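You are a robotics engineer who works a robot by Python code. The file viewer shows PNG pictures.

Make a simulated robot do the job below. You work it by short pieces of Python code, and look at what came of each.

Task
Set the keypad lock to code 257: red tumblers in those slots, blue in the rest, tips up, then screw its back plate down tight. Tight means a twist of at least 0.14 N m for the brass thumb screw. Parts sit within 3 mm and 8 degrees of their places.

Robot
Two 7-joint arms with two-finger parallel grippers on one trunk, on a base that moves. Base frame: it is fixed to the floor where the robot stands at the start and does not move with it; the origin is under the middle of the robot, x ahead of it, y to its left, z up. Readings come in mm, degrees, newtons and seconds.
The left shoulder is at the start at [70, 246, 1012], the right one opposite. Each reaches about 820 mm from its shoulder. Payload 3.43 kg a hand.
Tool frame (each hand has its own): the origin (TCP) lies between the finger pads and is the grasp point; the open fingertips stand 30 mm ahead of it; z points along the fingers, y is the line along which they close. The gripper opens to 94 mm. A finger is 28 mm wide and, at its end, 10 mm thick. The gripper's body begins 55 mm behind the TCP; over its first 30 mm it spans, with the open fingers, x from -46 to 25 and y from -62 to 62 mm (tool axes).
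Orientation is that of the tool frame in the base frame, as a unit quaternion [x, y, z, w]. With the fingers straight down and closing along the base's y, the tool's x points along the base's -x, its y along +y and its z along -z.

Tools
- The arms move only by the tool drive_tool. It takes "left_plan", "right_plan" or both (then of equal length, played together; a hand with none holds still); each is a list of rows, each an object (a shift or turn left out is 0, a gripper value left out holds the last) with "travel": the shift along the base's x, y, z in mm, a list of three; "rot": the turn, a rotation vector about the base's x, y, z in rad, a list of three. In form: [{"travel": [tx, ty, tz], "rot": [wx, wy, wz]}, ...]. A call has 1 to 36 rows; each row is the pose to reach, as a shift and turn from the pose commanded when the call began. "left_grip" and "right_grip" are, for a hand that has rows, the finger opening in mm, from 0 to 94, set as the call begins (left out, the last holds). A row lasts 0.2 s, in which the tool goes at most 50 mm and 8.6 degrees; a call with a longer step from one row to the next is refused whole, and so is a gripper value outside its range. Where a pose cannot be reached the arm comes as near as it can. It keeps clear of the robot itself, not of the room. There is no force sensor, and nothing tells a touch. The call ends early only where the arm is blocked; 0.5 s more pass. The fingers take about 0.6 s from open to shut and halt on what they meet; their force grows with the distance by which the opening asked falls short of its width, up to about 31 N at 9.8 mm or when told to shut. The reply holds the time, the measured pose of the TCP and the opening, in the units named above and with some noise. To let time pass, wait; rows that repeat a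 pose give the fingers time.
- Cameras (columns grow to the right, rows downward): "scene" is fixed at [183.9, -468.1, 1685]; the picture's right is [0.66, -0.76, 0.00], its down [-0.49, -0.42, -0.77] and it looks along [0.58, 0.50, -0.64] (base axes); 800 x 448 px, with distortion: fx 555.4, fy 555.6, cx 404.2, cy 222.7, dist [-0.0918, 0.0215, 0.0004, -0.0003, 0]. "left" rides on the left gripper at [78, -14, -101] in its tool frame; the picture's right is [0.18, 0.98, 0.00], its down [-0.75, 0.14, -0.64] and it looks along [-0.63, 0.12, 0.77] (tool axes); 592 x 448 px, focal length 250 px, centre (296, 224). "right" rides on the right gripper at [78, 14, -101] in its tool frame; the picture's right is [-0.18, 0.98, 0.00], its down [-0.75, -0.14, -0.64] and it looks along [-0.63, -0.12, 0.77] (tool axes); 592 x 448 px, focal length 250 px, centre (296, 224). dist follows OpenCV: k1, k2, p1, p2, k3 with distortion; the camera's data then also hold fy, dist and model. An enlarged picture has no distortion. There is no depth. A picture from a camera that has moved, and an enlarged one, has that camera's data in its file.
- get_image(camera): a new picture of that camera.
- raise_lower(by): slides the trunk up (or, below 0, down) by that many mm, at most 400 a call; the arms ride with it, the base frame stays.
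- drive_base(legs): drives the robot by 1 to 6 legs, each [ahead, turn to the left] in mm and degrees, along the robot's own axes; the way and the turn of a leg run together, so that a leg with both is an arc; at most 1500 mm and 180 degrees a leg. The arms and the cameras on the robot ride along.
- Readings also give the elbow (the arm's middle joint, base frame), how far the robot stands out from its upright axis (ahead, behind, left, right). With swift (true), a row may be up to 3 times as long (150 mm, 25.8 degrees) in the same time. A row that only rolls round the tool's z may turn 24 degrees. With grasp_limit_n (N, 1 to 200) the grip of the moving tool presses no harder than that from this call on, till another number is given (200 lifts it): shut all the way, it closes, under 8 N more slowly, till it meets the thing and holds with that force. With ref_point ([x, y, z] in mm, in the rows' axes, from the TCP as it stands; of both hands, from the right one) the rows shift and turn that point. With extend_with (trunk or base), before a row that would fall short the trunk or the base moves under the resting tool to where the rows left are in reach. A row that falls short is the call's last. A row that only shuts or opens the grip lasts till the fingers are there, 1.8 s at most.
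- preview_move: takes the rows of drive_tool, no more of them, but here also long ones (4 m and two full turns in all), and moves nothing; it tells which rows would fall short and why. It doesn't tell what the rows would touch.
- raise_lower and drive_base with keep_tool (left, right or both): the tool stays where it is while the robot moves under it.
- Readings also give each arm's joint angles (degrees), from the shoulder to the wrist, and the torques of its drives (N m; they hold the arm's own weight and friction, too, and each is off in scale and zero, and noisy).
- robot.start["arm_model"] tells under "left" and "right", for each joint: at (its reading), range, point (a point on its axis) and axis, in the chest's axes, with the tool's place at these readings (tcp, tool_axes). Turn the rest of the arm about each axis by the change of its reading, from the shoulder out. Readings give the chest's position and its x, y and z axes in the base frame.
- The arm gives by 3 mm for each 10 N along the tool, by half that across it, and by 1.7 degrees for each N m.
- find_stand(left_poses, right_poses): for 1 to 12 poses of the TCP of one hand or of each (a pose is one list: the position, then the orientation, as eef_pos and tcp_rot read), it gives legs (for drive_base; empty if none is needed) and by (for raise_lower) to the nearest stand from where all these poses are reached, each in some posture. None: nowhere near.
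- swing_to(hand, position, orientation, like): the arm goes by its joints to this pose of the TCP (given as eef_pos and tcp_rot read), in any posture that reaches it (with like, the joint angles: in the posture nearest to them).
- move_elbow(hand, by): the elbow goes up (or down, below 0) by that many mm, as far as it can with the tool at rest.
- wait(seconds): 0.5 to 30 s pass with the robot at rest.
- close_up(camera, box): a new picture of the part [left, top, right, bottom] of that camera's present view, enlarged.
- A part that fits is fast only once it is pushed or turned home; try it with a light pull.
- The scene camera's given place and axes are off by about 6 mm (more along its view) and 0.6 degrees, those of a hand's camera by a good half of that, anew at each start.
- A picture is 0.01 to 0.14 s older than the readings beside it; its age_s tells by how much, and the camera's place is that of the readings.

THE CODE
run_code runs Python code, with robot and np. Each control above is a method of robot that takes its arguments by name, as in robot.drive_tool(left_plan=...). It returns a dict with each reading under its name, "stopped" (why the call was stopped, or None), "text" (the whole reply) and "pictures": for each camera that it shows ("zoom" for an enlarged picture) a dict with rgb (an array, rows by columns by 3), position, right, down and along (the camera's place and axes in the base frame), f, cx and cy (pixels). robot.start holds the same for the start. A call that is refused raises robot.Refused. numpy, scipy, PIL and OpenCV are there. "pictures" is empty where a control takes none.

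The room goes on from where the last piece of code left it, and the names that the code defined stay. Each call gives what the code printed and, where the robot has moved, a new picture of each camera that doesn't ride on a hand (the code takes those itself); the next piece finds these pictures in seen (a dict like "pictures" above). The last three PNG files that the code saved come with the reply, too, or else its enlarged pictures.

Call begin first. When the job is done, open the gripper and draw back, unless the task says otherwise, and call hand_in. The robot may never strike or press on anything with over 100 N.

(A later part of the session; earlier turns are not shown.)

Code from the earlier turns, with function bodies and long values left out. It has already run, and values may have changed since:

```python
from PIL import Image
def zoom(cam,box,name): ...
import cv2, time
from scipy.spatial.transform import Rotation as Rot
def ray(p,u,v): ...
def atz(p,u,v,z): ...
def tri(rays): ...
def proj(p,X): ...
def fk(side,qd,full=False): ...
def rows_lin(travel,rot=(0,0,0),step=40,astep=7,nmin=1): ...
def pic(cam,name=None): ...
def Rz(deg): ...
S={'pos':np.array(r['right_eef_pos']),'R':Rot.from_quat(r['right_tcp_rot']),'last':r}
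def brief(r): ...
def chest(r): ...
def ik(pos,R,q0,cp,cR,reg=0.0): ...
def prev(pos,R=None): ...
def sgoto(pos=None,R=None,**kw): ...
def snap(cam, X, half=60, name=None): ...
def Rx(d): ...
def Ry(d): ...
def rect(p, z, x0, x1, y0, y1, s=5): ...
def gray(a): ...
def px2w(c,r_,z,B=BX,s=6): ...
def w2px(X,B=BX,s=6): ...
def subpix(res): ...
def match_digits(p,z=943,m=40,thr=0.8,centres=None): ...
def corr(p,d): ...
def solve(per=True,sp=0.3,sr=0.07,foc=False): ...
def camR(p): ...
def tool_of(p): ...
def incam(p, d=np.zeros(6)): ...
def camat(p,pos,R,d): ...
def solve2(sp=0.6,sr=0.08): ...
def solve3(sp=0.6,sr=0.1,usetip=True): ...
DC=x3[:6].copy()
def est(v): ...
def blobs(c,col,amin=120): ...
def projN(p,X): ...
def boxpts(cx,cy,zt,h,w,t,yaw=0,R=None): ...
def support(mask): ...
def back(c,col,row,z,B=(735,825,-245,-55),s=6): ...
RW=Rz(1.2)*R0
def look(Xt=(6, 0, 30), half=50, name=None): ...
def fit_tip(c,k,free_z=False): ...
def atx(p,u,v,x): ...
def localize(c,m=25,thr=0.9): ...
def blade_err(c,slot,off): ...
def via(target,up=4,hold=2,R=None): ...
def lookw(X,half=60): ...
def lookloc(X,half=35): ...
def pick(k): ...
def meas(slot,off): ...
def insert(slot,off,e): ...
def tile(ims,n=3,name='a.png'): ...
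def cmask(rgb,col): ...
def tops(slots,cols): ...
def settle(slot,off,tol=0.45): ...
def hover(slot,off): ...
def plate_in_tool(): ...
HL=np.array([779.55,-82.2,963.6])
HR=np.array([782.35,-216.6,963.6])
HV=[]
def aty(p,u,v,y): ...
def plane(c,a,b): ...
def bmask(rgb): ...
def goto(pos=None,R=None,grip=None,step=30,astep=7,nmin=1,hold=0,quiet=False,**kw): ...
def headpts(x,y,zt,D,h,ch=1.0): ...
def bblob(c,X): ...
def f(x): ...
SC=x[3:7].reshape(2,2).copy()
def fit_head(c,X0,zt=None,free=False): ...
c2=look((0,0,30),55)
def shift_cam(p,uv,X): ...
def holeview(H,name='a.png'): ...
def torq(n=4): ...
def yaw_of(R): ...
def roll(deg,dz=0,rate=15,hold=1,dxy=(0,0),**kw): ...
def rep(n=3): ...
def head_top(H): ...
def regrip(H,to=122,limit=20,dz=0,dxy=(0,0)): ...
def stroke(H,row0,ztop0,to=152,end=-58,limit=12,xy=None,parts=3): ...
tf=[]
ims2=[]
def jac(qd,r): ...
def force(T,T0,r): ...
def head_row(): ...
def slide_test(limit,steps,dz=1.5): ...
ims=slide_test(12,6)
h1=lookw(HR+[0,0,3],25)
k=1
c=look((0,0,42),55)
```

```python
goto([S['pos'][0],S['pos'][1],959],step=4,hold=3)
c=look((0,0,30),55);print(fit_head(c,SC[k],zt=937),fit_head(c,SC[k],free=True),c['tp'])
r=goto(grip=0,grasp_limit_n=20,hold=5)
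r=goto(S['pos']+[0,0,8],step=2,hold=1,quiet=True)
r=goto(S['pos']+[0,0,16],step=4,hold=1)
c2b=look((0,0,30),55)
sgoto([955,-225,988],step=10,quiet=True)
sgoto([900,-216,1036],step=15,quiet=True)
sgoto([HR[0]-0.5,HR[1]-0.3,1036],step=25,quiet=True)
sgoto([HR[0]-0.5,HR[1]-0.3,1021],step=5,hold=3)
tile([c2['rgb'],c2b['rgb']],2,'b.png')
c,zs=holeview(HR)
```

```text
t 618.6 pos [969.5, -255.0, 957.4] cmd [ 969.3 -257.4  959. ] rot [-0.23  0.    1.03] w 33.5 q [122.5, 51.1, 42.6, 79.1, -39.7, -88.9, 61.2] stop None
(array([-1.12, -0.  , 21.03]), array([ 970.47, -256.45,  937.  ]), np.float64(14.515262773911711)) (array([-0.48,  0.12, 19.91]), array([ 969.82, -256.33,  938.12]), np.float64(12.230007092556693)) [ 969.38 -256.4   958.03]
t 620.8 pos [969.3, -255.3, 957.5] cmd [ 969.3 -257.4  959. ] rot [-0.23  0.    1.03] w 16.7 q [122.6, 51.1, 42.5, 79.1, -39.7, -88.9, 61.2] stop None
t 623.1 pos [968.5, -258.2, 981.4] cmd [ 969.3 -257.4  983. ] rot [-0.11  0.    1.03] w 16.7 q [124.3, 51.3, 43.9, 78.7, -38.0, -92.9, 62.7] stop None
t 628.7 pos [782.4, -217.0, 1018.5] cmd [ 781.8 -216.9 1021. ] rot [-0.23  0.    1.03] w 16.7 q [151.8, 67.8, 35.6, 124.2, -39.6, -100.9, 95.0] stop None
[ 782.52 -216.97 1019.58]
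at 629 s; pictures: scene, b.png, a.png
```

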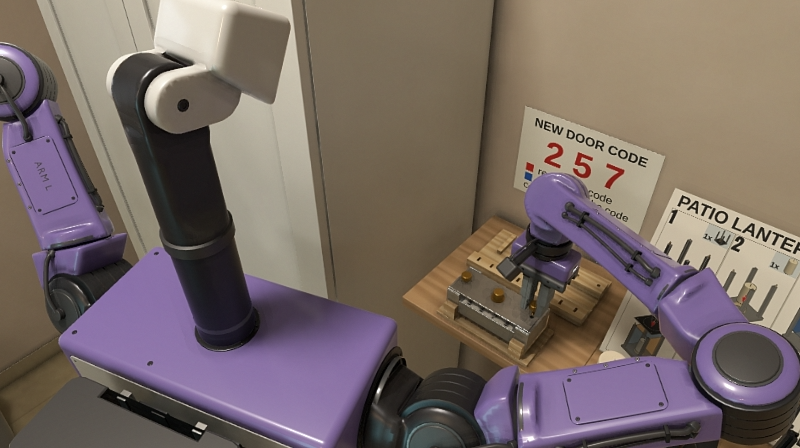

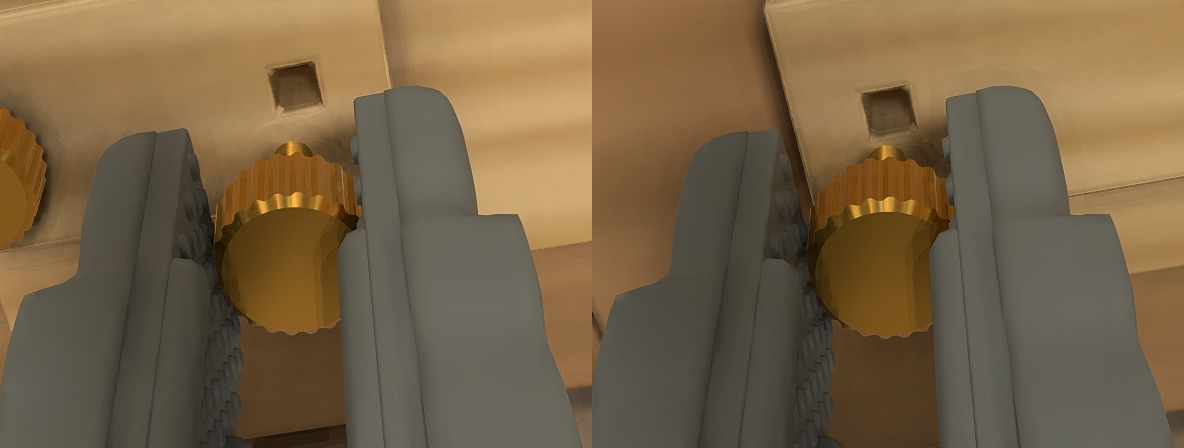

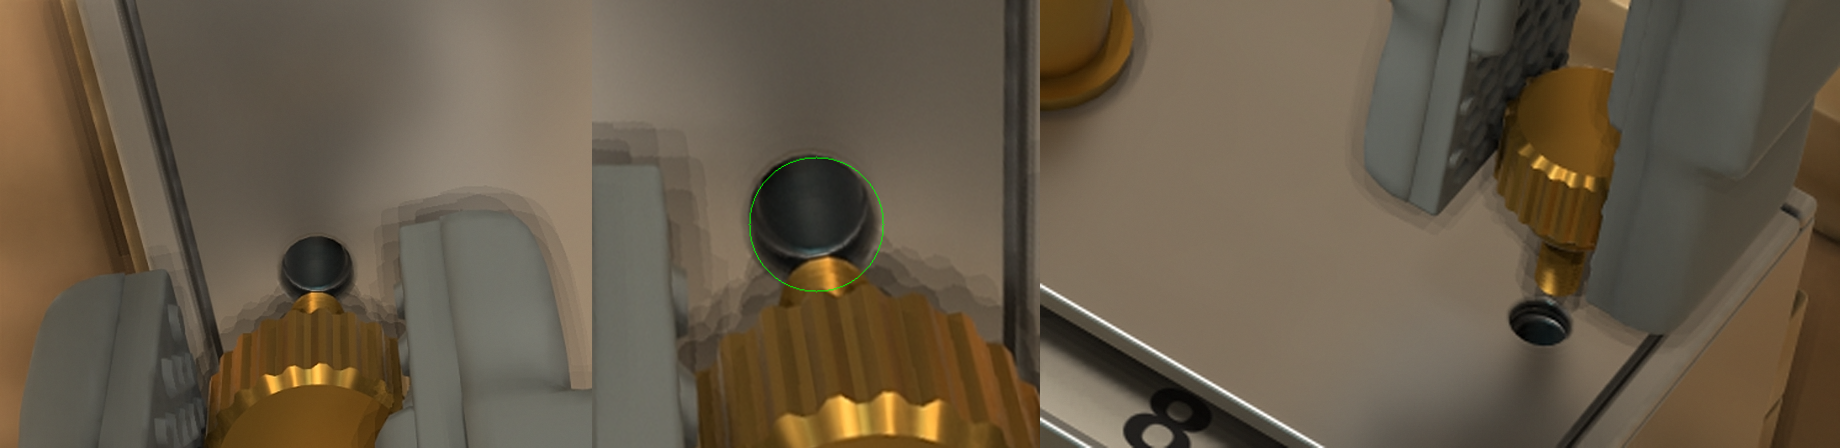

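```python
via(S['pos']+[-0.8,0.2,-4.5],up=4,hold=3);brief(S['last'])
c,zs=holeview(HR)
```

```text
t 630.2 pos [781.7, -217.4, 1014.8] cmd [ 781.1 -216.7 1016.5] rot [-0.11  0.    1.03] w 16.7 q [151.5, 68.1, 35.3, 124.6, -40.5, -100.2, 94.9] stop None
[ 781.57 -216.48 1015.55]
at 630 s; pictures: scene, a.png
```

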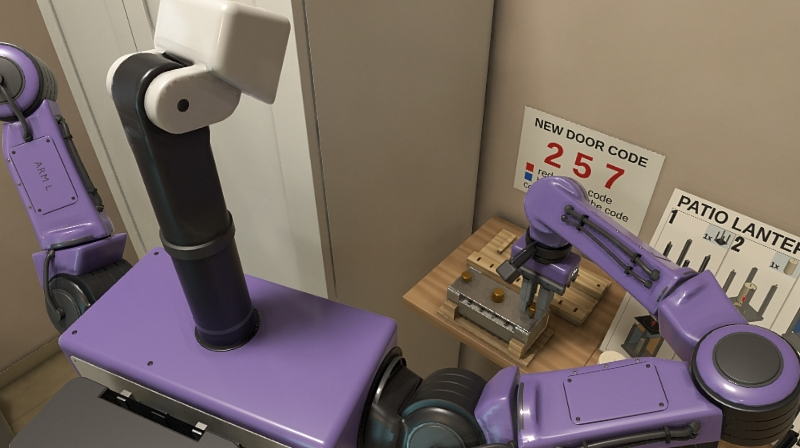

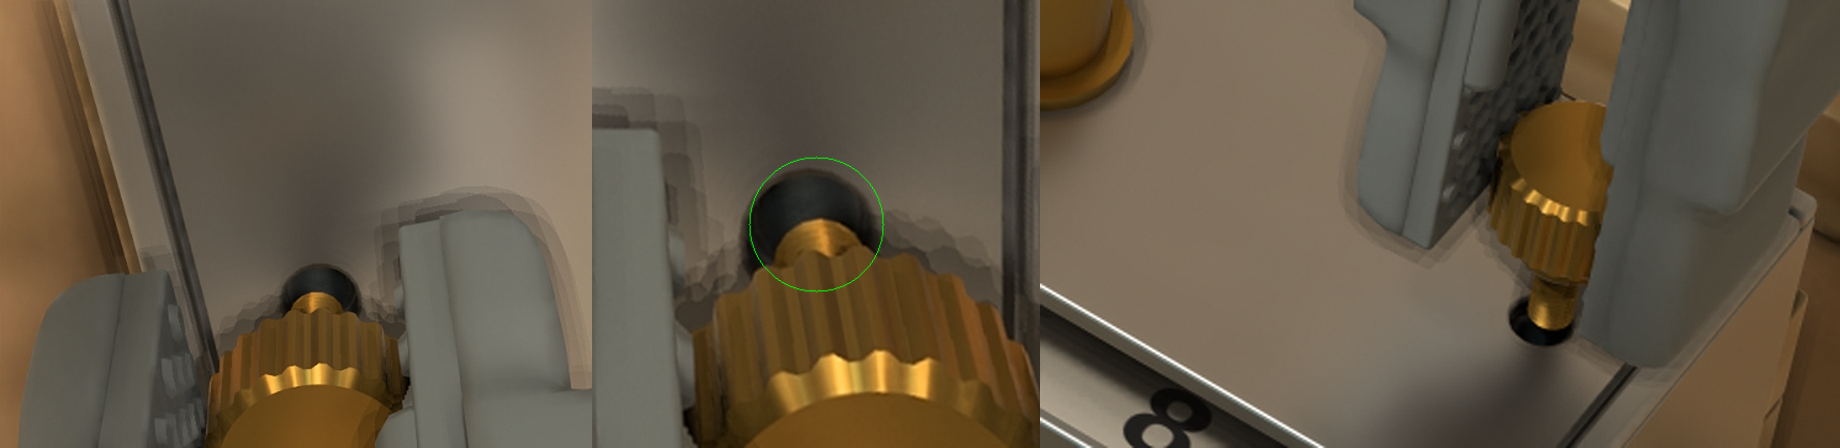

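```python
T0,_=torq(3)
via(S['pos']+[0,0.4,-3],up=4,hold=2)
ims=[]
for i in range(5):
    T,Q=torq(2);F=force(T,T0,S['last']);print(S['pos'],Q,F)
    ims.append(snap('scene',HR+[0,0,10],22)['rgb'][:,300:700])
    if F[2]>2.5 or i==4: break
    goto(S['pos']+[0,0,-2],step=2,hold=1,quiet=True)
Image.fromarray(np.hstack(ims)).save('a.png')
print(robot.preview_move(right_plan=[{'rot':[0,0,np.radians(150)]}])['text'],robot.preview_move(right_plan=[{'rot':[0,0,np.radians(-60)]}])['text'])
```

```text
[ 781.05 -216.3  1013.5 ] [ 782.5  -217.1  1011.65] [-0.25  0.   -0.15]
[ 781.05 -216.3  1011.5 ] [ 781.3 -217.4 1011. ] [-0.09 -0.11 -0.02]
[ 781.05 -216.3  1009.5 ] [ 781.5 -217.8 1008.1] [ 0.02  0.04 -0.18]
[ 781.05 -216.3  1007.5 ] [ 780.9 -215.8 1006.3] [-0.51  0.33  0.92]
[ 781.05 -216.3  1005.5 ] [ 780.9 -215.7 1006.3] [ 1.17 -0.58  4.53]
every row is in reach every row is in reach
at 640 s; pictures: scene, a.png
```

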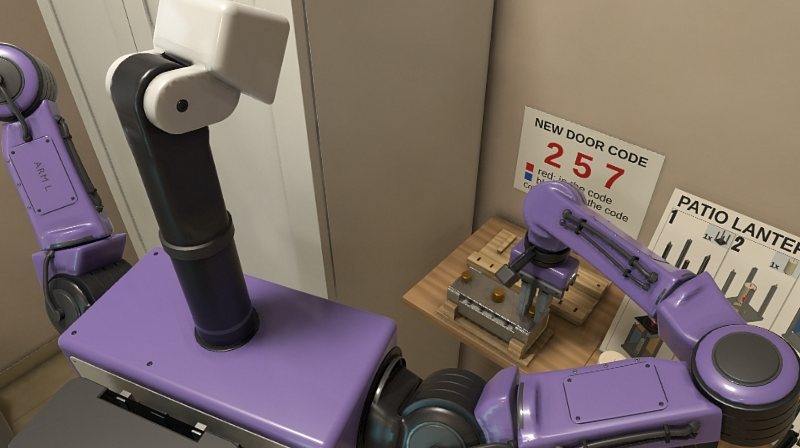

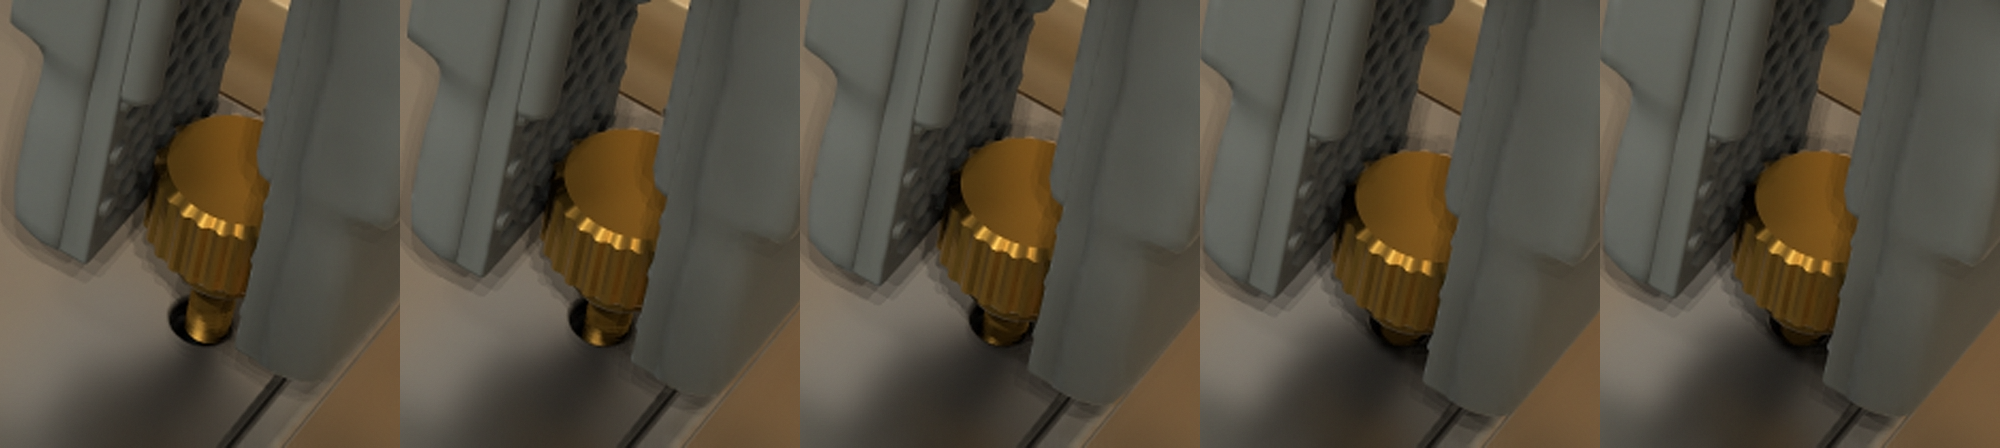

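```python
roll(90,dz=1.0,rate=8);rep(2);print(S['last']['right_elbow'])
roll(-90,dz=-1.2,rate=8);rep(2)
roll(-60,dz=-0.3,rate=8);rep(2)
ROW={}
def stroke(H,key,to=145,end=-58,limit=12,xy=None,view=22):
    goto(grip=30,hold=2,quiet=True)
    roll(view-yaw_of(S['R']),rate=20,hold=2)
    z,b=head_top(H);ROW.setdefault(key,b[0]);top=985.1-(b[0]-ROW[key])/6.2
    dxy=(0,0) if xy is None else np.array(xy)-S['pos'][:2]
    roll(to-view,dz=top+23.2-S['pos'][2],dxy=dxy,rate=20,hold=1)
    goto(grip=0,grasp_limit_n=limit,hold=5,quiet=True)
    r=roll(end-to,dz=-0.6,rate=12,hold=1)
    print('box',b,'top',round(top,2),'T',r['right_joint torques'][4:],'read',r['right_eef_pos'],'w',r['right_grip_width'],'elbow',r['right_elbow'])
    return z,top
ims=[]
for i in range(3):
    z,top=stroke(HR,'R',xy=(781.4,-216.5));ims.append(z['rgb'][:,200:792])
tile(ims)
```

```text
yaw cmd 91.2 read 91.1 cmd [ 781.05 -216.3  1006.5 ] read [ 781.7 -216.  1005.5] T [ 6.58 -4.7   7.66 -1.07  0.83  0.24 -0.06] q7 8.8 w 16.7
[624.3, -512.4, 1205.3]
yaw cmd 1.2 read 1.0 cmd [ 781.05 -216.3  1005.3 ] read [ 781.75 -216.2  1005.2 ] T [ 6.41 -5.11  7.11 -1.29  0.8   0.18 -0.04] q7 94.3 w 16.8
yaw cmd -58.8 read -58.6 cmd [ 781.05 -216.3  1005.  ] read [ 781.7 -216.2 1005. ] T [ 5.83 -5.47  6.62 -1.83  0.86  0.33 -0.01] q7 148.5 w 16.8
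box (154, 333, 446, 609) top 985.1 T [0.48, 0.43, -0.02] read [782.2, -216.4, 1005.3] w 16.8 elbow [611.4, -498.4, 1260.8]
box (157, 335, 436, 609) top 984.62 T [0.51, 0.52, 0.02] read [782.3, -217.0, 1004.9] w 17.0 elbow [609.6, -496.2, 1258.9]
box (160, 338, 439, 608) top 984.13 T [0.6, 0.4, -0.01] read [782.7, -216.0, 1005.2] w 17.0 elbow [611.0, -497.8, 1257.7]
at 682 s; pictures: scene, a.png
```

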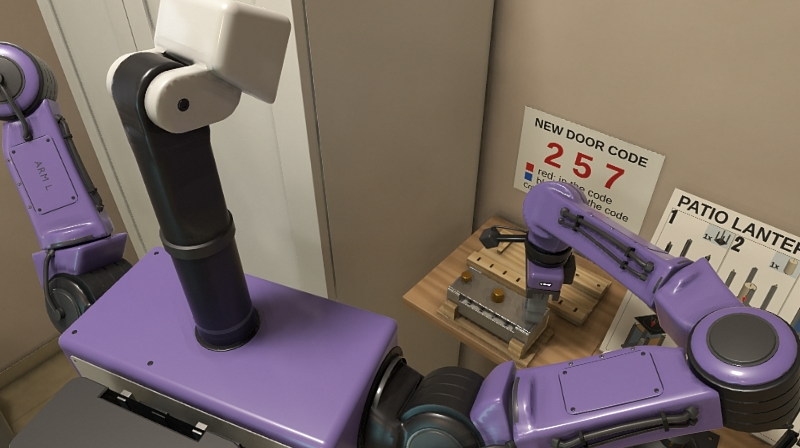

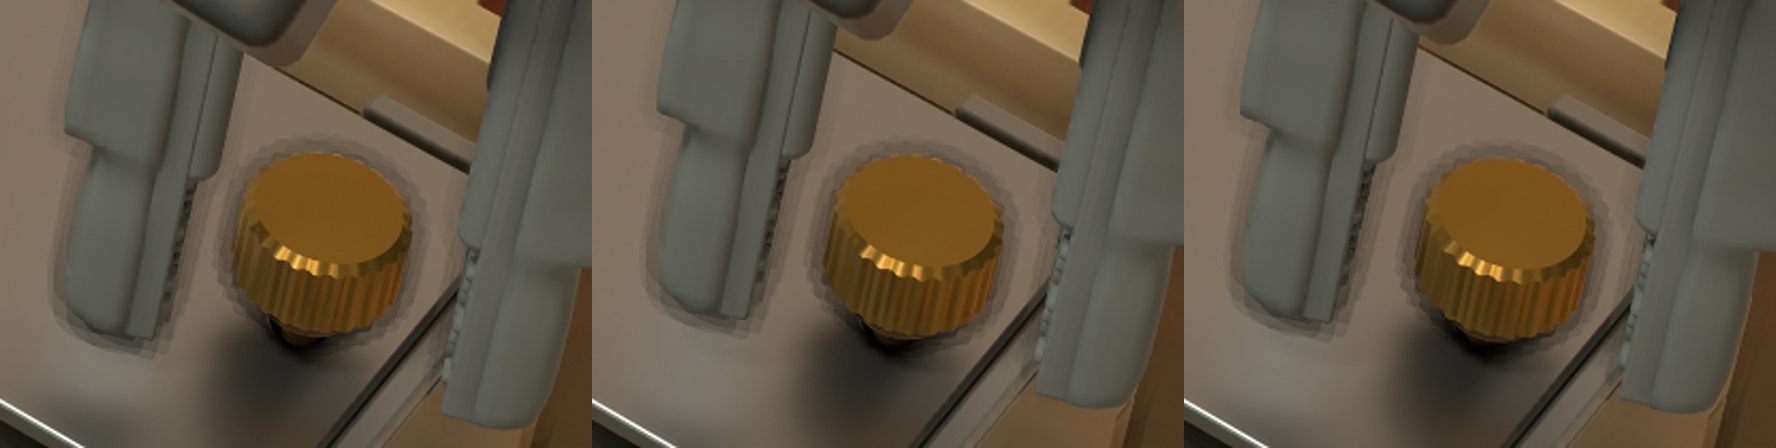

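```python
ims=[];prev_top=top
for i in range(8):
    z,top=stroke(HR,'R',xy=(781.4,-216.5));ims.append(z['rgb'][:,200:792])
    if prev_top-top<0.1: break
    prev_top=top
tile(ims[-6:])
```

```text
box (163, 342, 443, 608) top 983.65 T [0.23, -0.2, -0.02] read [781.4, -216.4, 1006.0] w 16.6 elbow [611.9, -502.5, 1254.3]
box (165, 344, 434, 607) top 983.33 T [0.62, 0.47, 0.0] read [782.3, -217.3, 1004.9] w 16.8 elbow [611.9, -502.8, 1257.2]
box (168, 346, 436, 606) top 982.84 T [0.54, 0.07, -0.01] read [782.6, -216.6, 1003.9] w 17.1 elbow [613.3, -501.5, 1249.6]
box (171, 347, 439, 605) top 982.36 T [0.81, 0.21, 0.0] read [780.5, -216.5, 1003.9] w 16.8 elbow [612.1, -500.3, 1246.7]
box (174, 349, 435, 605) top 981.87 T [0.23, -0.06, 0.01] read [781.7, -216.7, 1002.2] w 16.7 elbow [612.5, -502.0, 1249.5]
box (176, 351, 433, 604) top 981.55 T [0.14, -0.24, 0.07] read [783.1, -216.5, 1002.0] w 17.1 elbow [612.8, -501.5, 1244.4]
box (177, 352, 438, 605) top 981.39 T [-0.41, -0.19, 0.05] read [782.7, -215.0, 1003.8] w 16.7 elbow [615.0, -501.3, 1245.0]
box (177, 353, 436, 604) top 981.39 T [-0.3, -0.06, -0.02] read [782.5, -216.3, 1002.1] w 16.7 elbow [610.7, -501.6, 1247.3]
at 764 s; pictures: scene, a.png
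```

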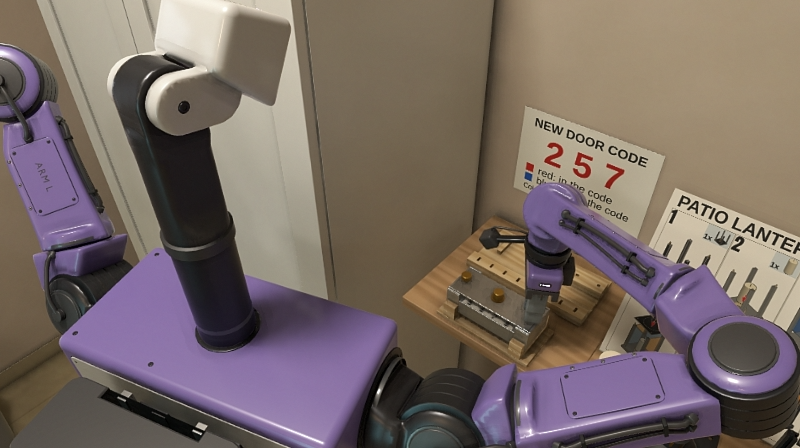

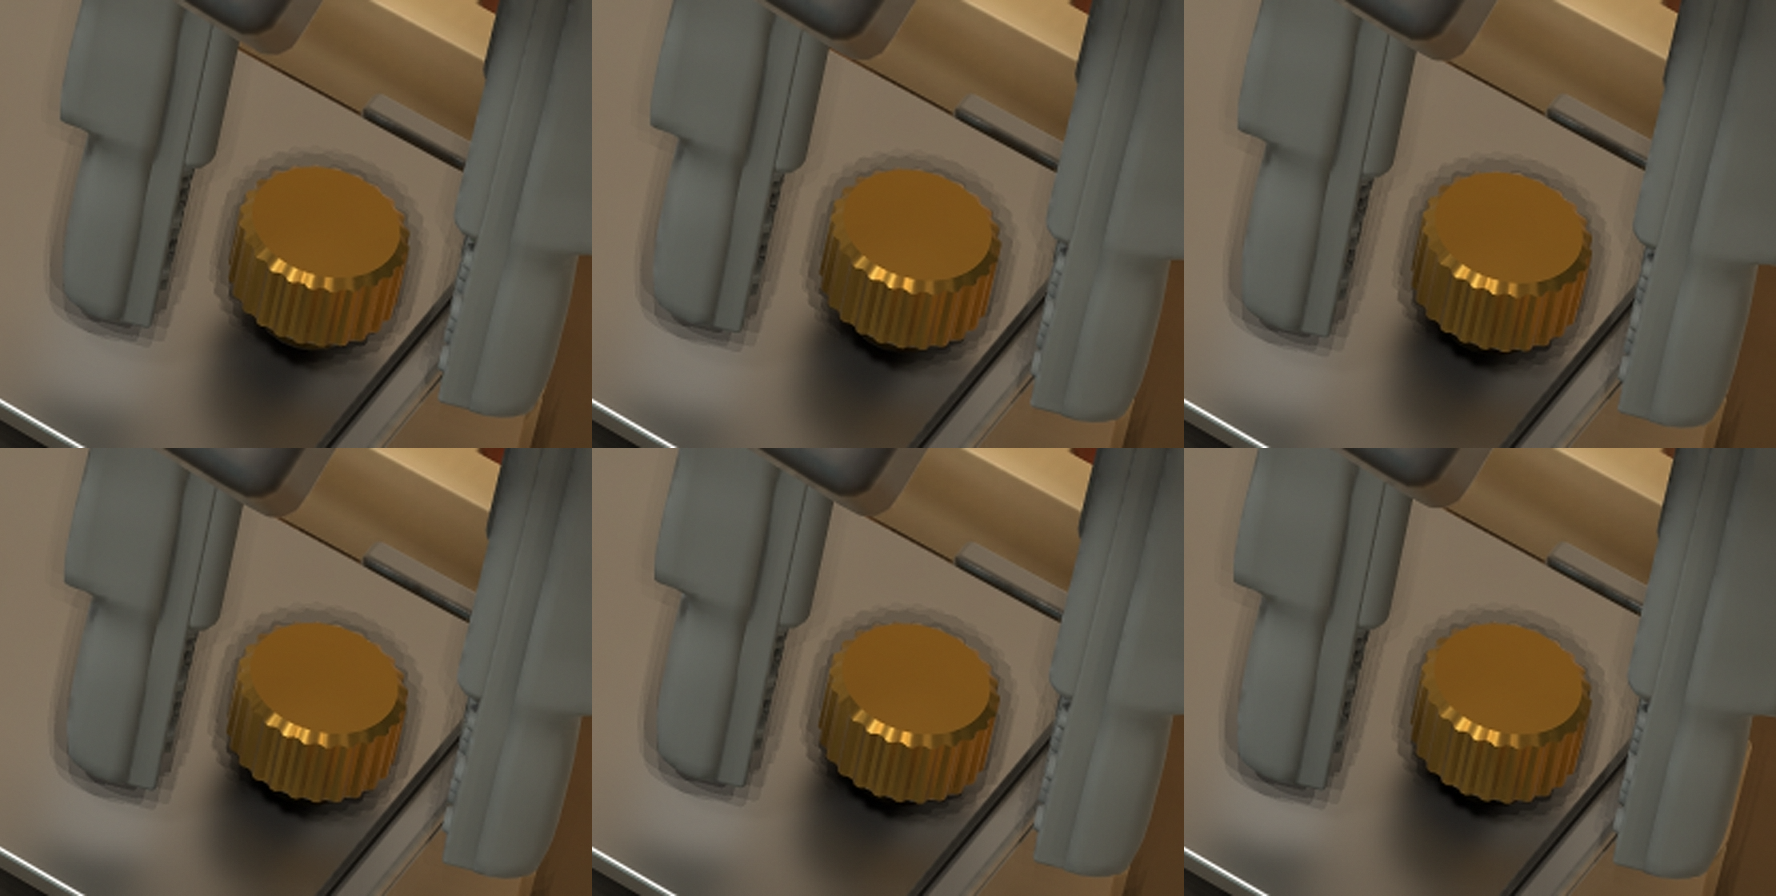

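```python
def tighten(n,step=4,start=50):
    goto(grip=30,hold=2,quiet=True)
    roll(start-yaw_of(S['R']),dz=1004.2-S['pos'][2],rate=20,hold=2)
    base=np.mean([robot.wait(seconds=0.5)['right_joint torques'][6] for i in range(8)]);print('zero',round(base,3))
    r=goto(grip=0,grasp_limit_n=200,hold=6,quiet=True);print('w',r['right_grip_width'])
    ims=[look((4,0,25),25)];ts=[]
    for i in range(n):
        r=roll(-step,rate=step,hold=0);ts.append(round(r['right_joint torques'][6]-base,2))
        ims.append(look((4,0,25),25))
    print('twist',ts)
    return ims,base
def unwrap(c):
    ct=incam(c,DC);ang=np.radians(np.arange(-55,55,0.25));zz=np.arange(20,36,0.2)
    A,Z=np.meshgrid(ang,zz);P=np.stack([8.8*np.cos(A),8.8*np.sin(A),Z],-1).reshape(-1,3)
    U=projN(ct,P).reshape(*A.shape,2).astype(np.float32)
    return cv2.remap(c['rgb'],U[...,0],U[...,1],cv2.INTER_LINEAR)
ims,base=tighten(12)
Image.fromarray(np.vstack([unwrap(c) for c in ims])).save('a.png')
```

```text
zero -0.02
w 16.8
twist [np.float64(0.1), np.float64(0.06), np.float64(0.03), np.float64(0.05), np.float64(0.1), np.float64(0.11), np.float64(0.07), np.float64(0.1), np.float64(0.1), np.float64(0.12), np.float64(0.04), np.float64(0.12)]
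at 781 s; pictures: scene, a.png
```

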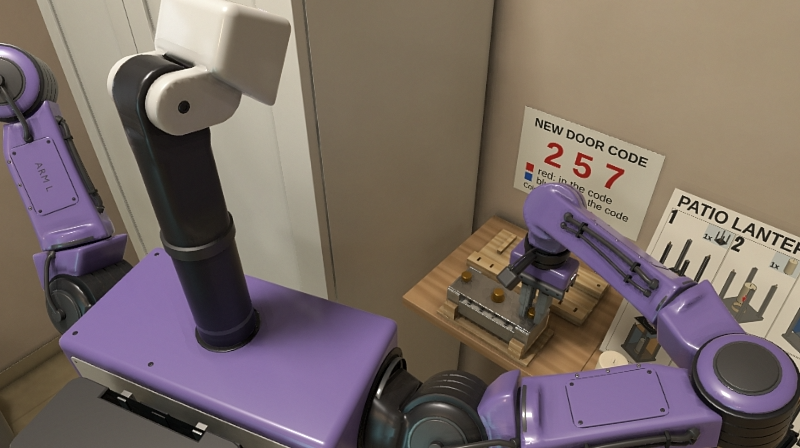

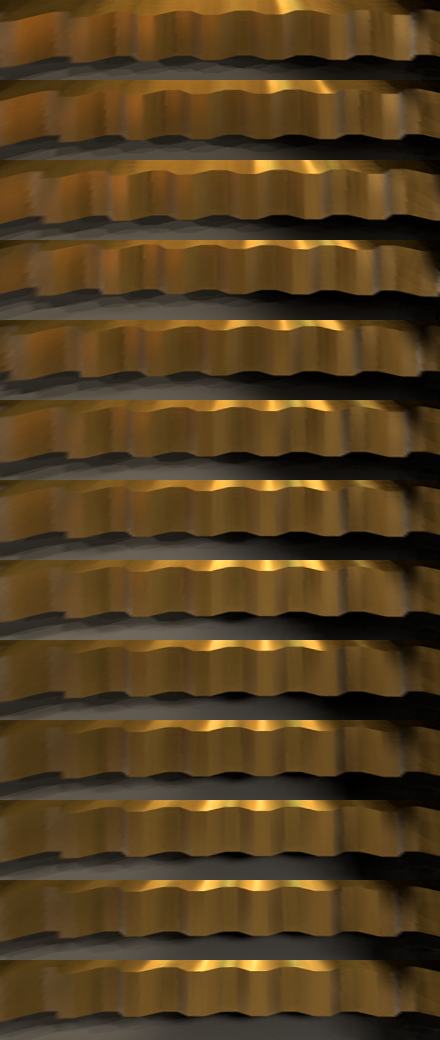

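```python
def more(n,base,step=4,lim=0.24):
    ims=[look((4,0,25),25)];ts=[]
    for i in range(n):
        r=roll(-step,rate=step,hold=0);ts.append(round(float(r['right_joint torques'][6]-base),2))
        ims.append(look((4,0,25),25))
        if len(ts)>=2 and np.mean(ts[-2:])>lim: break
    print('twist',ts,'yaw',round(yaw_of(S['R'])),'w',r['right_grip_width'])
    return ims
base=-0.03
ims=more(14,base)
print('at rest',[round(robot.wait(seconds=0.5)['right_joint torques'][6]-base,2) for i in range(6)])
Image.fromarray(np.vstack([unwrap(c) for c in ims])).save('a.png')
```

```text
twist [0.15, 0.16, 0.07, 0.14, 0.11, 0.09, 0.07, 0.07, 0.05, -0.03, 0.16, 0.13, 0.13, 0.12] yaw -54 w 16.5
at rest [0.09, 0.05, 0.06, 0.04, 0.04, 0.07]
at 793 s; pictures: scene, a.png
```

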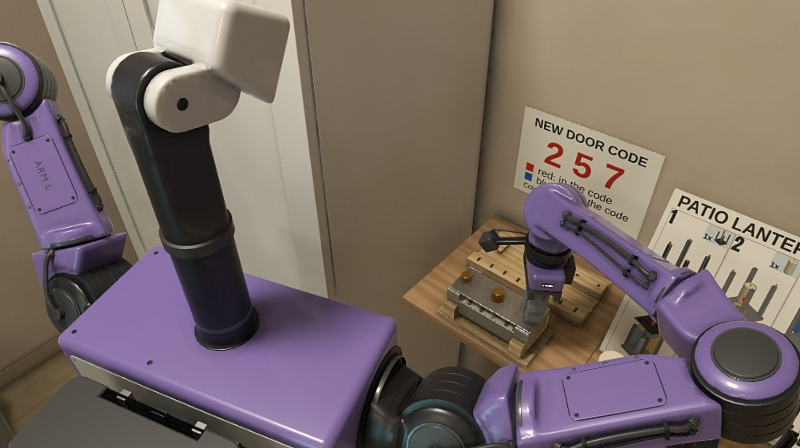

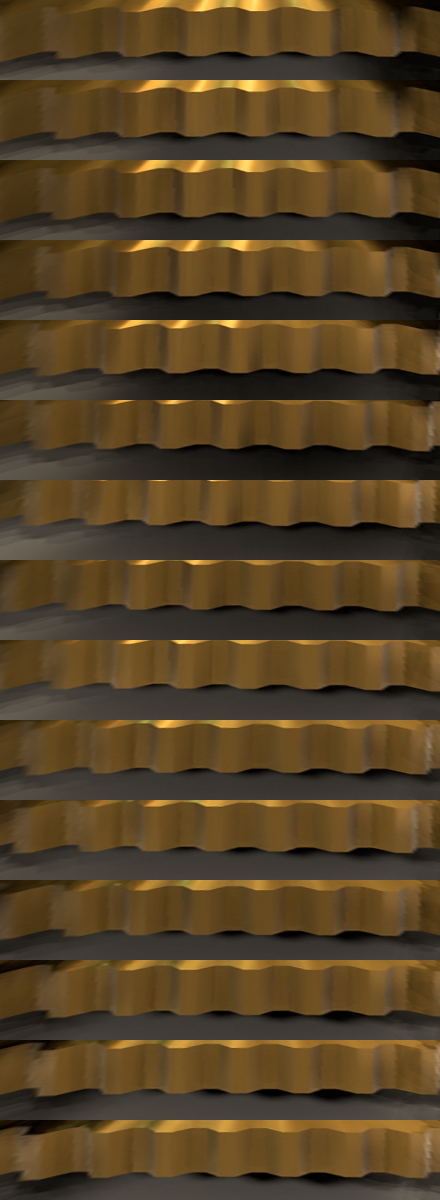

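```python
def phase(c):
    ct=incam(c,DC);ang=np.arange(-37.5,37.5,0.25);zz=np.arange(25,40,0.1)
    A,Z=np.meshgrid(np.radians(ang),zz);P=np.stack([8.8*np.cos(A),8.8*np.sin(A),Z],-1).reshape(-1,3)
    U=projN(ct,P).reshape(*A.shape,2).astype(np.float32)
    im=cv2.GaussianBlur(cv2.remap(c['rgb'],U[...,0],U[...,1],cv2.INTER_LINEAR),(0,0),1).astype(float)
    m=(im[...,0]-im[...,2])>28
    e=m.sum(0).astype(float);e-=np.polyval(np.polyfit(ang,e,3),ang)
    s=(e*np.exp(-2j*np.pi*ang/15)).mean()
    return -np.angle(s)/2/np.pi*15,abs(s)
def turned(ims,step):
    ph=np.array([phase(c)[0] for c in ims]);slip=(-(np.diff(ph))+5)%15-5
    return (step-slip).round(1)
print('earlier run, screw turn per 4 deg step',turned(ims,4))
def tight_run(start,n,step=5,z=1004.0):
    goto(grip=30,hold=2,quiet=True)
    roll(start-yaw_of(S['R']),dz=z-S['pos'][2],rate=20,hold=2)
    r=goto(grip=0,grasp_limit_n=200,hold=8,quiet=True)
    ims=[look((4,0,25),25)];ts=[];ws=[]
    for i in range(n):
        r=roll(-step,rate=step,hold=0);ts.append(round(float(r['right_joint torques'][6]+0.03),2));ws.append(r['right_grip_width'])
        ims.append(look((4,0,25),25))
    tt=turned(ims,step)
    print('twist',ts);print('turn ',tt.tolist(),'sum',tt.sum().round(1));print('w',ws)
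    return ims
ims=tight_run(60,20)
Image.fromarray(np.hstack([np.vstack([unwrap(c) for c in ims[:10]]),np.vstack([unwrap(c) for c in ims[10:20]])])).save('a.png')
```

```text
earlier run, screw turn per 4 deg step [ 3.5  3.6  2.8  1.5  1.9  1.1 -0.5  0.6 -0.9  0.8  0.6  0.9  1.4  0.9]
twist [0.04, 0.04, 0.14, 0.14, 0.14, 0.11, 0.09, 0.04, 0.05, 0.1, 0.1, 0.11, 0.11, 0.05, 0.03, 0.03, 0.11, 0.13, 0.14, 0.09]
turn  [0.9, -0.8, 1.0, 0.8, 1.5, 0.7, 1.2, 0.3, -0.5, 1.0, 0.6, 1.6, 1.1, -0.6, 0.9, 0.1, 0.2, 1.7, 0.9, 0.4] sum 13.0
w [16.3, 16.2, 16.2, 16.2, 16.3, 16.3, 16.3, 16.3, 16.2, 16.2, 16.2, 16.5, 16.5, 16.5, 16.4, 16.3, 16.3, 16.2, 16.4, 16.4]
at 811 s; pictures: scene, a.png
```

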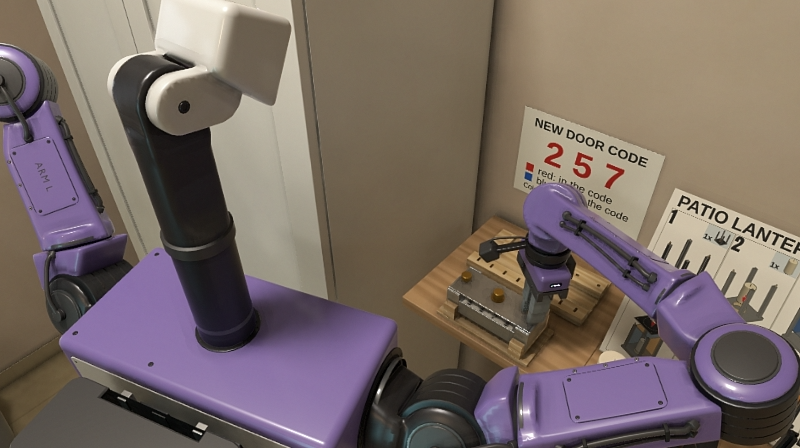

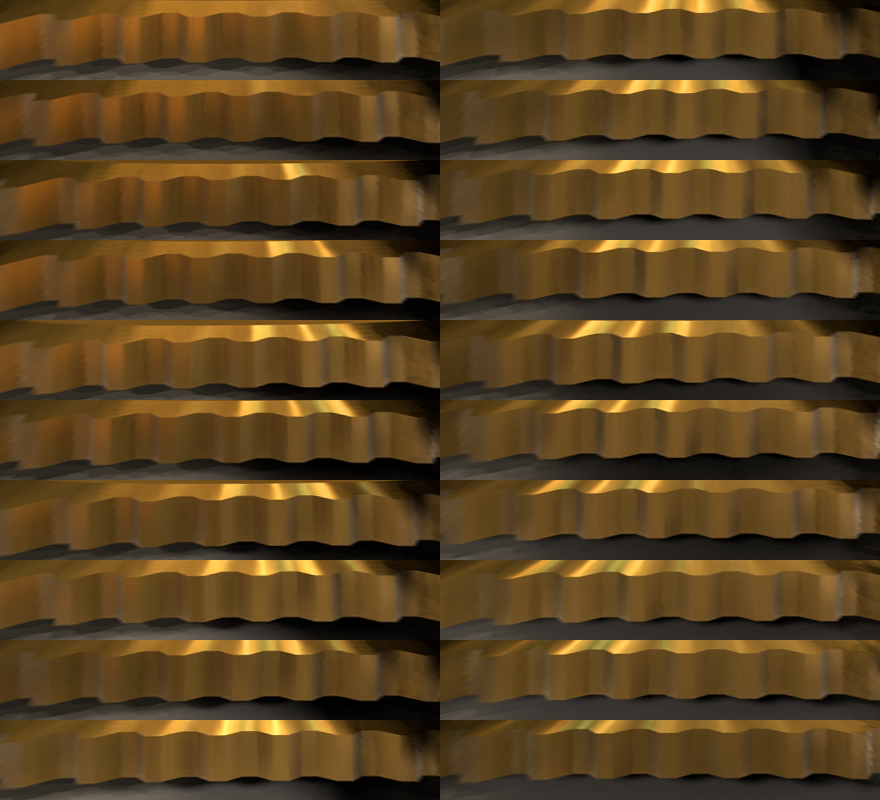

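```python
goto(grip=30,hold=2,quiet=True)
roll(20-yaw_of(S['R']),rate=20,hold=2)
ims=slide_test(200,6,dz=2.0)
tile([i for i in ims[::2]],4)
```

```text
gripped [ 1.36 -3.33  0.13] 16.6
2.0 F [-0.61 -2.54  3.82] [-1.13 -2.66  3.79] slip mm -0.0 1.0 z 1004.2
4.0 F [-1.27 -3.76  9.13] [-0.86 -3.2   8.1 ] slip mm 0.0 1.0 z 1004.2
6.0 F [ 2.9  -1.85 11.56] [ 2.4  -2.14 11.44] slip mm 0.1 1.0 z 1004.1
8.0 F [ 0.59 -3.83 13.95] [ 0.83 -3.77 13.42] slip mm 1.26 0.99 z 1003.2
10.0 F [ 0.56 -4.73 14.73] [ 0.86 -4.07 14.  ] slip mm 2.16 0.99 z 1002.3
12.0 F [ 2.11 -3.03 15.29] [ 3.04 -2.34 14.04] slip mm 4.67 0.98 z 999.8
at 832 s; pictures: scene
```

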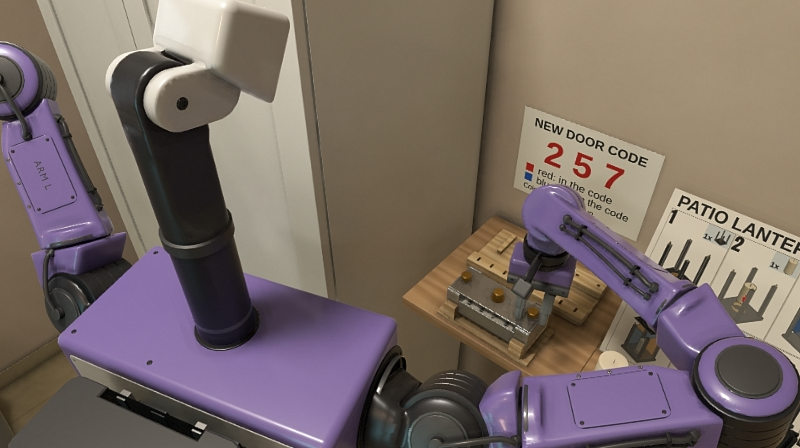

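```python
def flutes(H,view):
    goto(grip=32,hold=2,quiet=True)
    roll(view-yaw_of(S['R']),dz=1004.0-S['pos'][2],rate=20,hold=2)
    z,b=head_top(H)
    return z
def strip(z,cen):
    # unwrap the side of the head in a scene zoom; cen = pixel of the top face's centre
    X=atz(z,*cen,981.4);az=np.arctan2(*(np.array(z['position'])-X)[1::-1])
    ang=np.arange(-45,45,0.25);zz=np.arange(1.8,9.5,0.25);A,Z=np.meshgrid(np.radians(ang)+az,zz)
    P=np.stack([X[0]+8.7*np.cos(A),X[1]+8.7*np.sin(A),981.4-Z],-1).reshape(-1,3)
    U=projN(z,P).reshape(*A.shape,2).astype(np.float32)-0.5
    return cv2.remap(z['rgb'],U[...,0],U[...,1],cv2.INTER_CUBIC),ang
def sphase(z,cen):
    im,ang=strip(z,cen);e=np.log(im[...,0].astype(float).mean(0));e-=np.polyval(np.polyfit(ang,e,3),ang)
    s=(e*np.hanning(len(e))*np.exp(-2j*np.pi*ang/15)).mean();return np.angle(s)/2/np.pi*15   # grows with clockwise turn
CEN={'R':(521,229),'L':(514,228)}
def burst(H,key,view,deg,rate,last,start=None):
    start=view+deg/2 if start is None else start
    roll(start-yaw_of(S['R']),rate=20,hold=2)
    goto(grip=0,grasp_limit_n=200,hold=7,quiet=True)
    r=roll(-deg,rate=rate,hold=0);t=r['right_joint torques'][6]+0.03
    z=flutes(H,view);p=sphase(z,CEN[key])
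    print('burst',deg,'rate',rate*5,'deg/s twist',round(t,2),'screw turned (mod 15)',round((p-last+3)%15-3,1))
    return z,p
goto([781.7,-216.6,S['pos'][2]],quiet=True)
z=flutes(HR,22);p=sphase(z,CEN['R']);zs_=[z]
for deg,rate in [(30,6),(30,10),(36,18),(46,23),(46,23)]:
    z,p=burst(HR,'R',22,deg,rate,p);zs_.append(z)
Image.fromarray(np.vstack([cv2.resize(strip(z,CEN['R'])[0],(720,90)) for z in zs_])).save('a.png')
Image.fromarray(zs_[-1]['rgb']).save('b.png')
```

```text
burst 30 rate 30 deg/s twist 0.08 screw turned (mod 15) 1.3
burst 30 rate 50 deg/s twist 0.06 screw turned (mod 15) 0.6
burst 36 rate 90 deg/s twist 0.04 screw turned (mod 15) 1.2
burst 46 rate 115 deg/s twist 0.0 screw turned (mod 15) 0.9
burst 46 rate 115 deg/s twist 0.1 screw turned (mod 15) 1.6
at 865 s; pictures: scene, a.png, b.png
```

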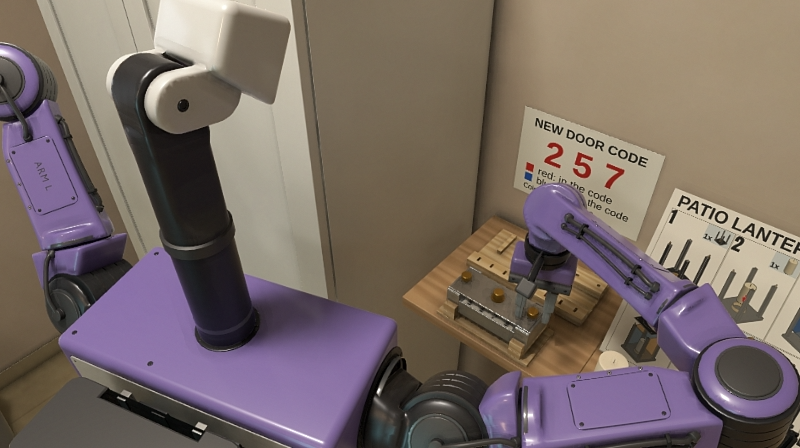

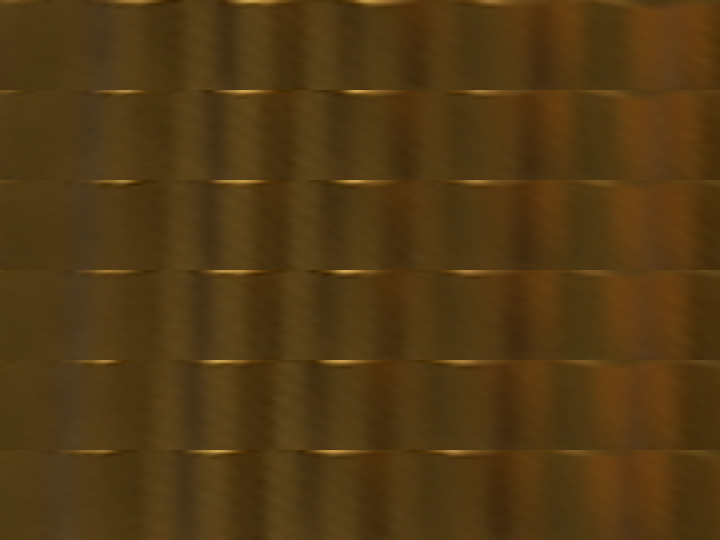

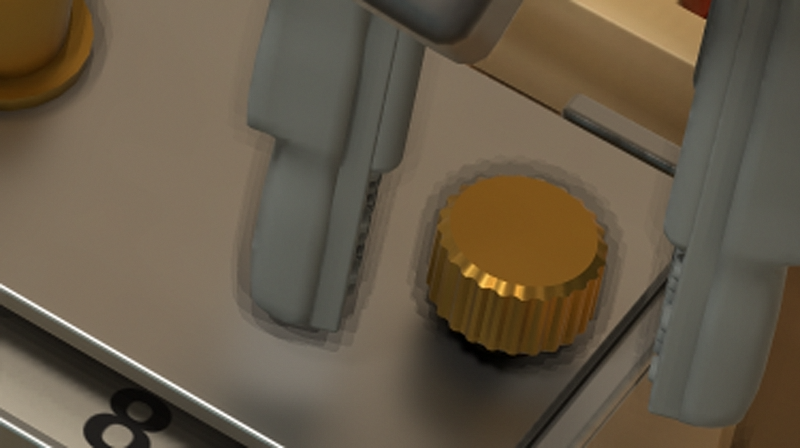

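```python
def burst(H,key,view,deg,rate,last,start=None,z=1004.0,tail=0):
    start=view+deg/2 if start is None else start
    roll(start-yaw_of(S['R']),dz=z-S['pos'][2],rate=20,hold=2)
    goto(grip=0,grasp_limit_n=200,hold=7,quiet=True)
    r=roll(-deg,rate=rate,hold=0);t=[round(r['right_joint torques'][6]+0.03,2)]
    for i in range(tail): t.append(round(roll(-3,rate=3,hold=0)['right_joint torques'][6]+0.03,2))
    w=S['last']['right_grip_width']
    zz=flutes(H,view);p=sphase(zz,CEN[key])
    print('burst',deg,'rate',rate*5,'z',z,'w',w,'twist',t,'screw turned (mod 15)',round((p-last+2)%15-2,1))
    return zz,p
for deg,rate,zq,tail in [(90,6,1004,0),(90,6,1000.8,0),(90,22.5,1000.8,0),(90,3,1000.8,0),(30,6,1000.8,14),(90,6,1006.5,0)]:
    z,p=burst(HR,'R',22,deg,rate,p,z=zq,tail=tail);zs_.append(z)
Image.fromarray(np.vstack([cv2.resize(strip(z,CEN['R'])[0],(720,60)) for z in zs_])).save('a.png')
```

```text
burst 90 rate 30 z 1004 w 16.3 twist [0.09] screw turned (mod 15) 2.3
burst 90 rate 30 z 1000.8 w 16.5 twist [0.12] screw turned (mod 15) 3.9
burst 90 rate 112.5 z 1000.8 w 16.5 twist [0.11] screw turned (mod 15) 1.6
burst 90 rate 15 z 1000.8 w 16.2 twist [0.11] screw turned (mod 15) 6.8
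Traceback (most recent call last):
  File "code86", line 12, in <module>
    z,p=burst(HR,'R',22,deg,rate,p,z=zq,tail=tail);zs_.append(z)
        ~~~~~^^^^^^^^^^^^^^^^^^^^^^^^^^^^^^^^^^^^^
  File "code86", line 3, in burst
    roll(start-yaw_of(S['R']),dz=z-S['pos'][2],rate=20,hold=2)
    ~~~~^^^^^^^^^^^^^^^^^^^^^^^^^^^^^^^^^^^^^^^^^^^^^^^^^^^^^^
  File "code69", line 7, in roll
    r=robot.drive_tool(right_plan=rows,**kw)
Refused: row 1 steps farther than a row can; nothing moved
at 900 s; pictures: scene, 1411_zoom.png, 1417_zoom.png, 1423_zoom.png
```

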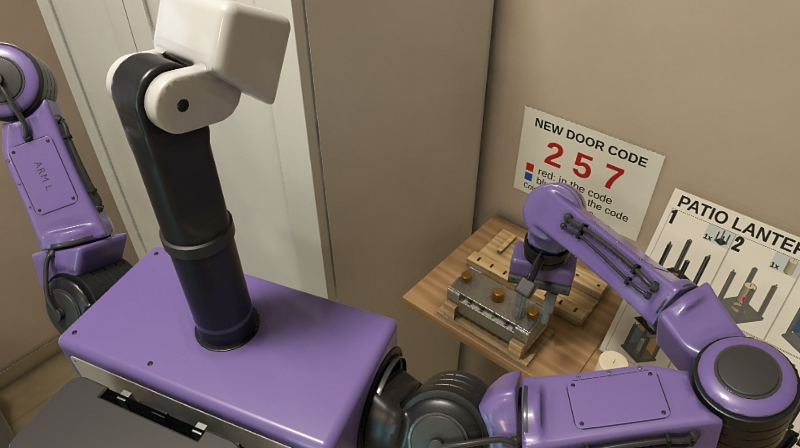

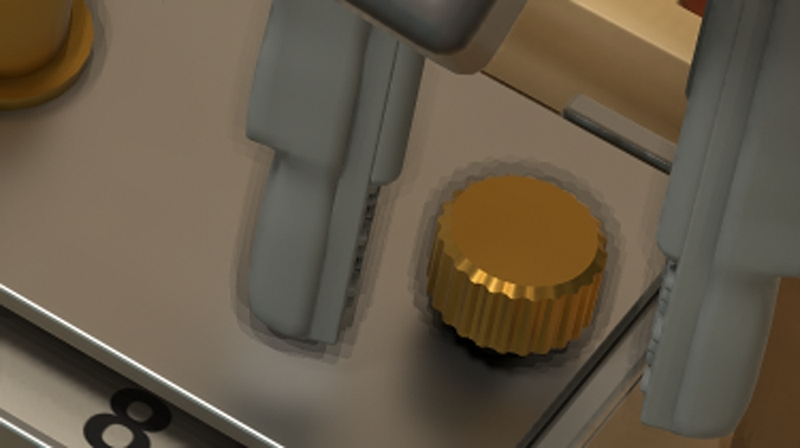

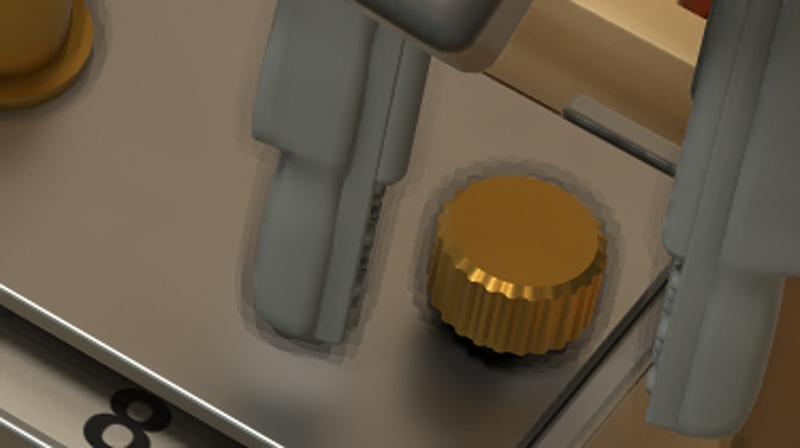

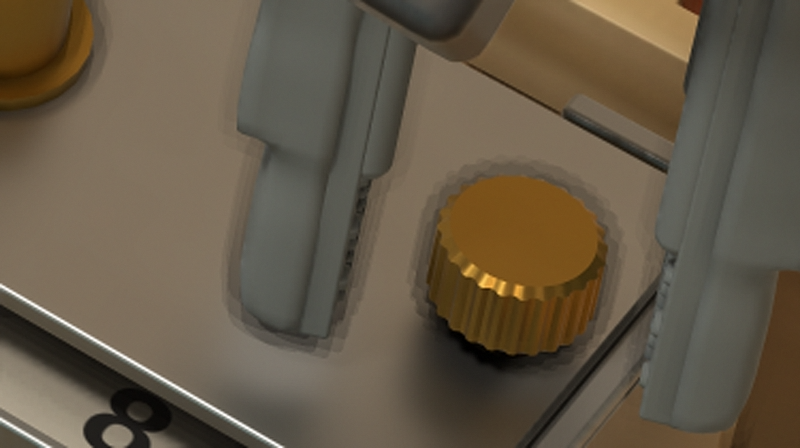

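```python
def torque_run(start,n,step=3,z=1000.8,track=False):
    goto(grip=32,hold=2,quiet=True)
    goto([S['pos'][0],S['pos'][1],z],step=2,quiet=True)
    roll(start-yaw_of(S['R']),rate=20,hold=2)
    base=np.mean([robot.wait(seconds=0.5)['right_joint torques'][6] for i in range(8)])
    goto(grip=0,grasp_limit_n=200,hold=8,quiet=True)
    ts=[];cl=[];ims=[look((4,0,25),25)] if track else []
    for i in range(n):
        r=roll(-step,rate=step,hold=0);ts.append(round(float(r['right_joint torques'][6]-base),2));cl.append(r['clock'])
        if track: ims.append(look((4,0,25),25))
    print('zero',round(base,3),'twist',ts);print('dt',np.diff(cl).round(1).tolist())
    if track: tt=turned(ims,step);print('turn',tt.tolist(),tt.sum().round(1))
    return ims
torque_run(50,18)
z=flutes(HR,22);p2=sphase(z,CEN['R']);print((p2-p+2)%15-2,head_top(HR)[1]);p=p2
```

```text
zero -0.018 twist [0.1, 0.07, 0.15, 0.14, 0.16, 0.14, 0.13, 0.12, 0.1, 0.08, 0.08, 0.04, 0.09, 0.08, 0.15, 0.17, 0.16, 0.13]
dt [0.6, 0.7, 0.5, 0.5, 0.6, 0.5, 0.6, 0.6, 0.5, 0.7, 0.5, 0.5, 0.5, 0.5, 0.6, 0.5, 0.6]
8.665457462134876 (177, 353, 434, 604)
at 921 s; pictures: scene, 1458_zoom.png, 1459_zoom.png
```

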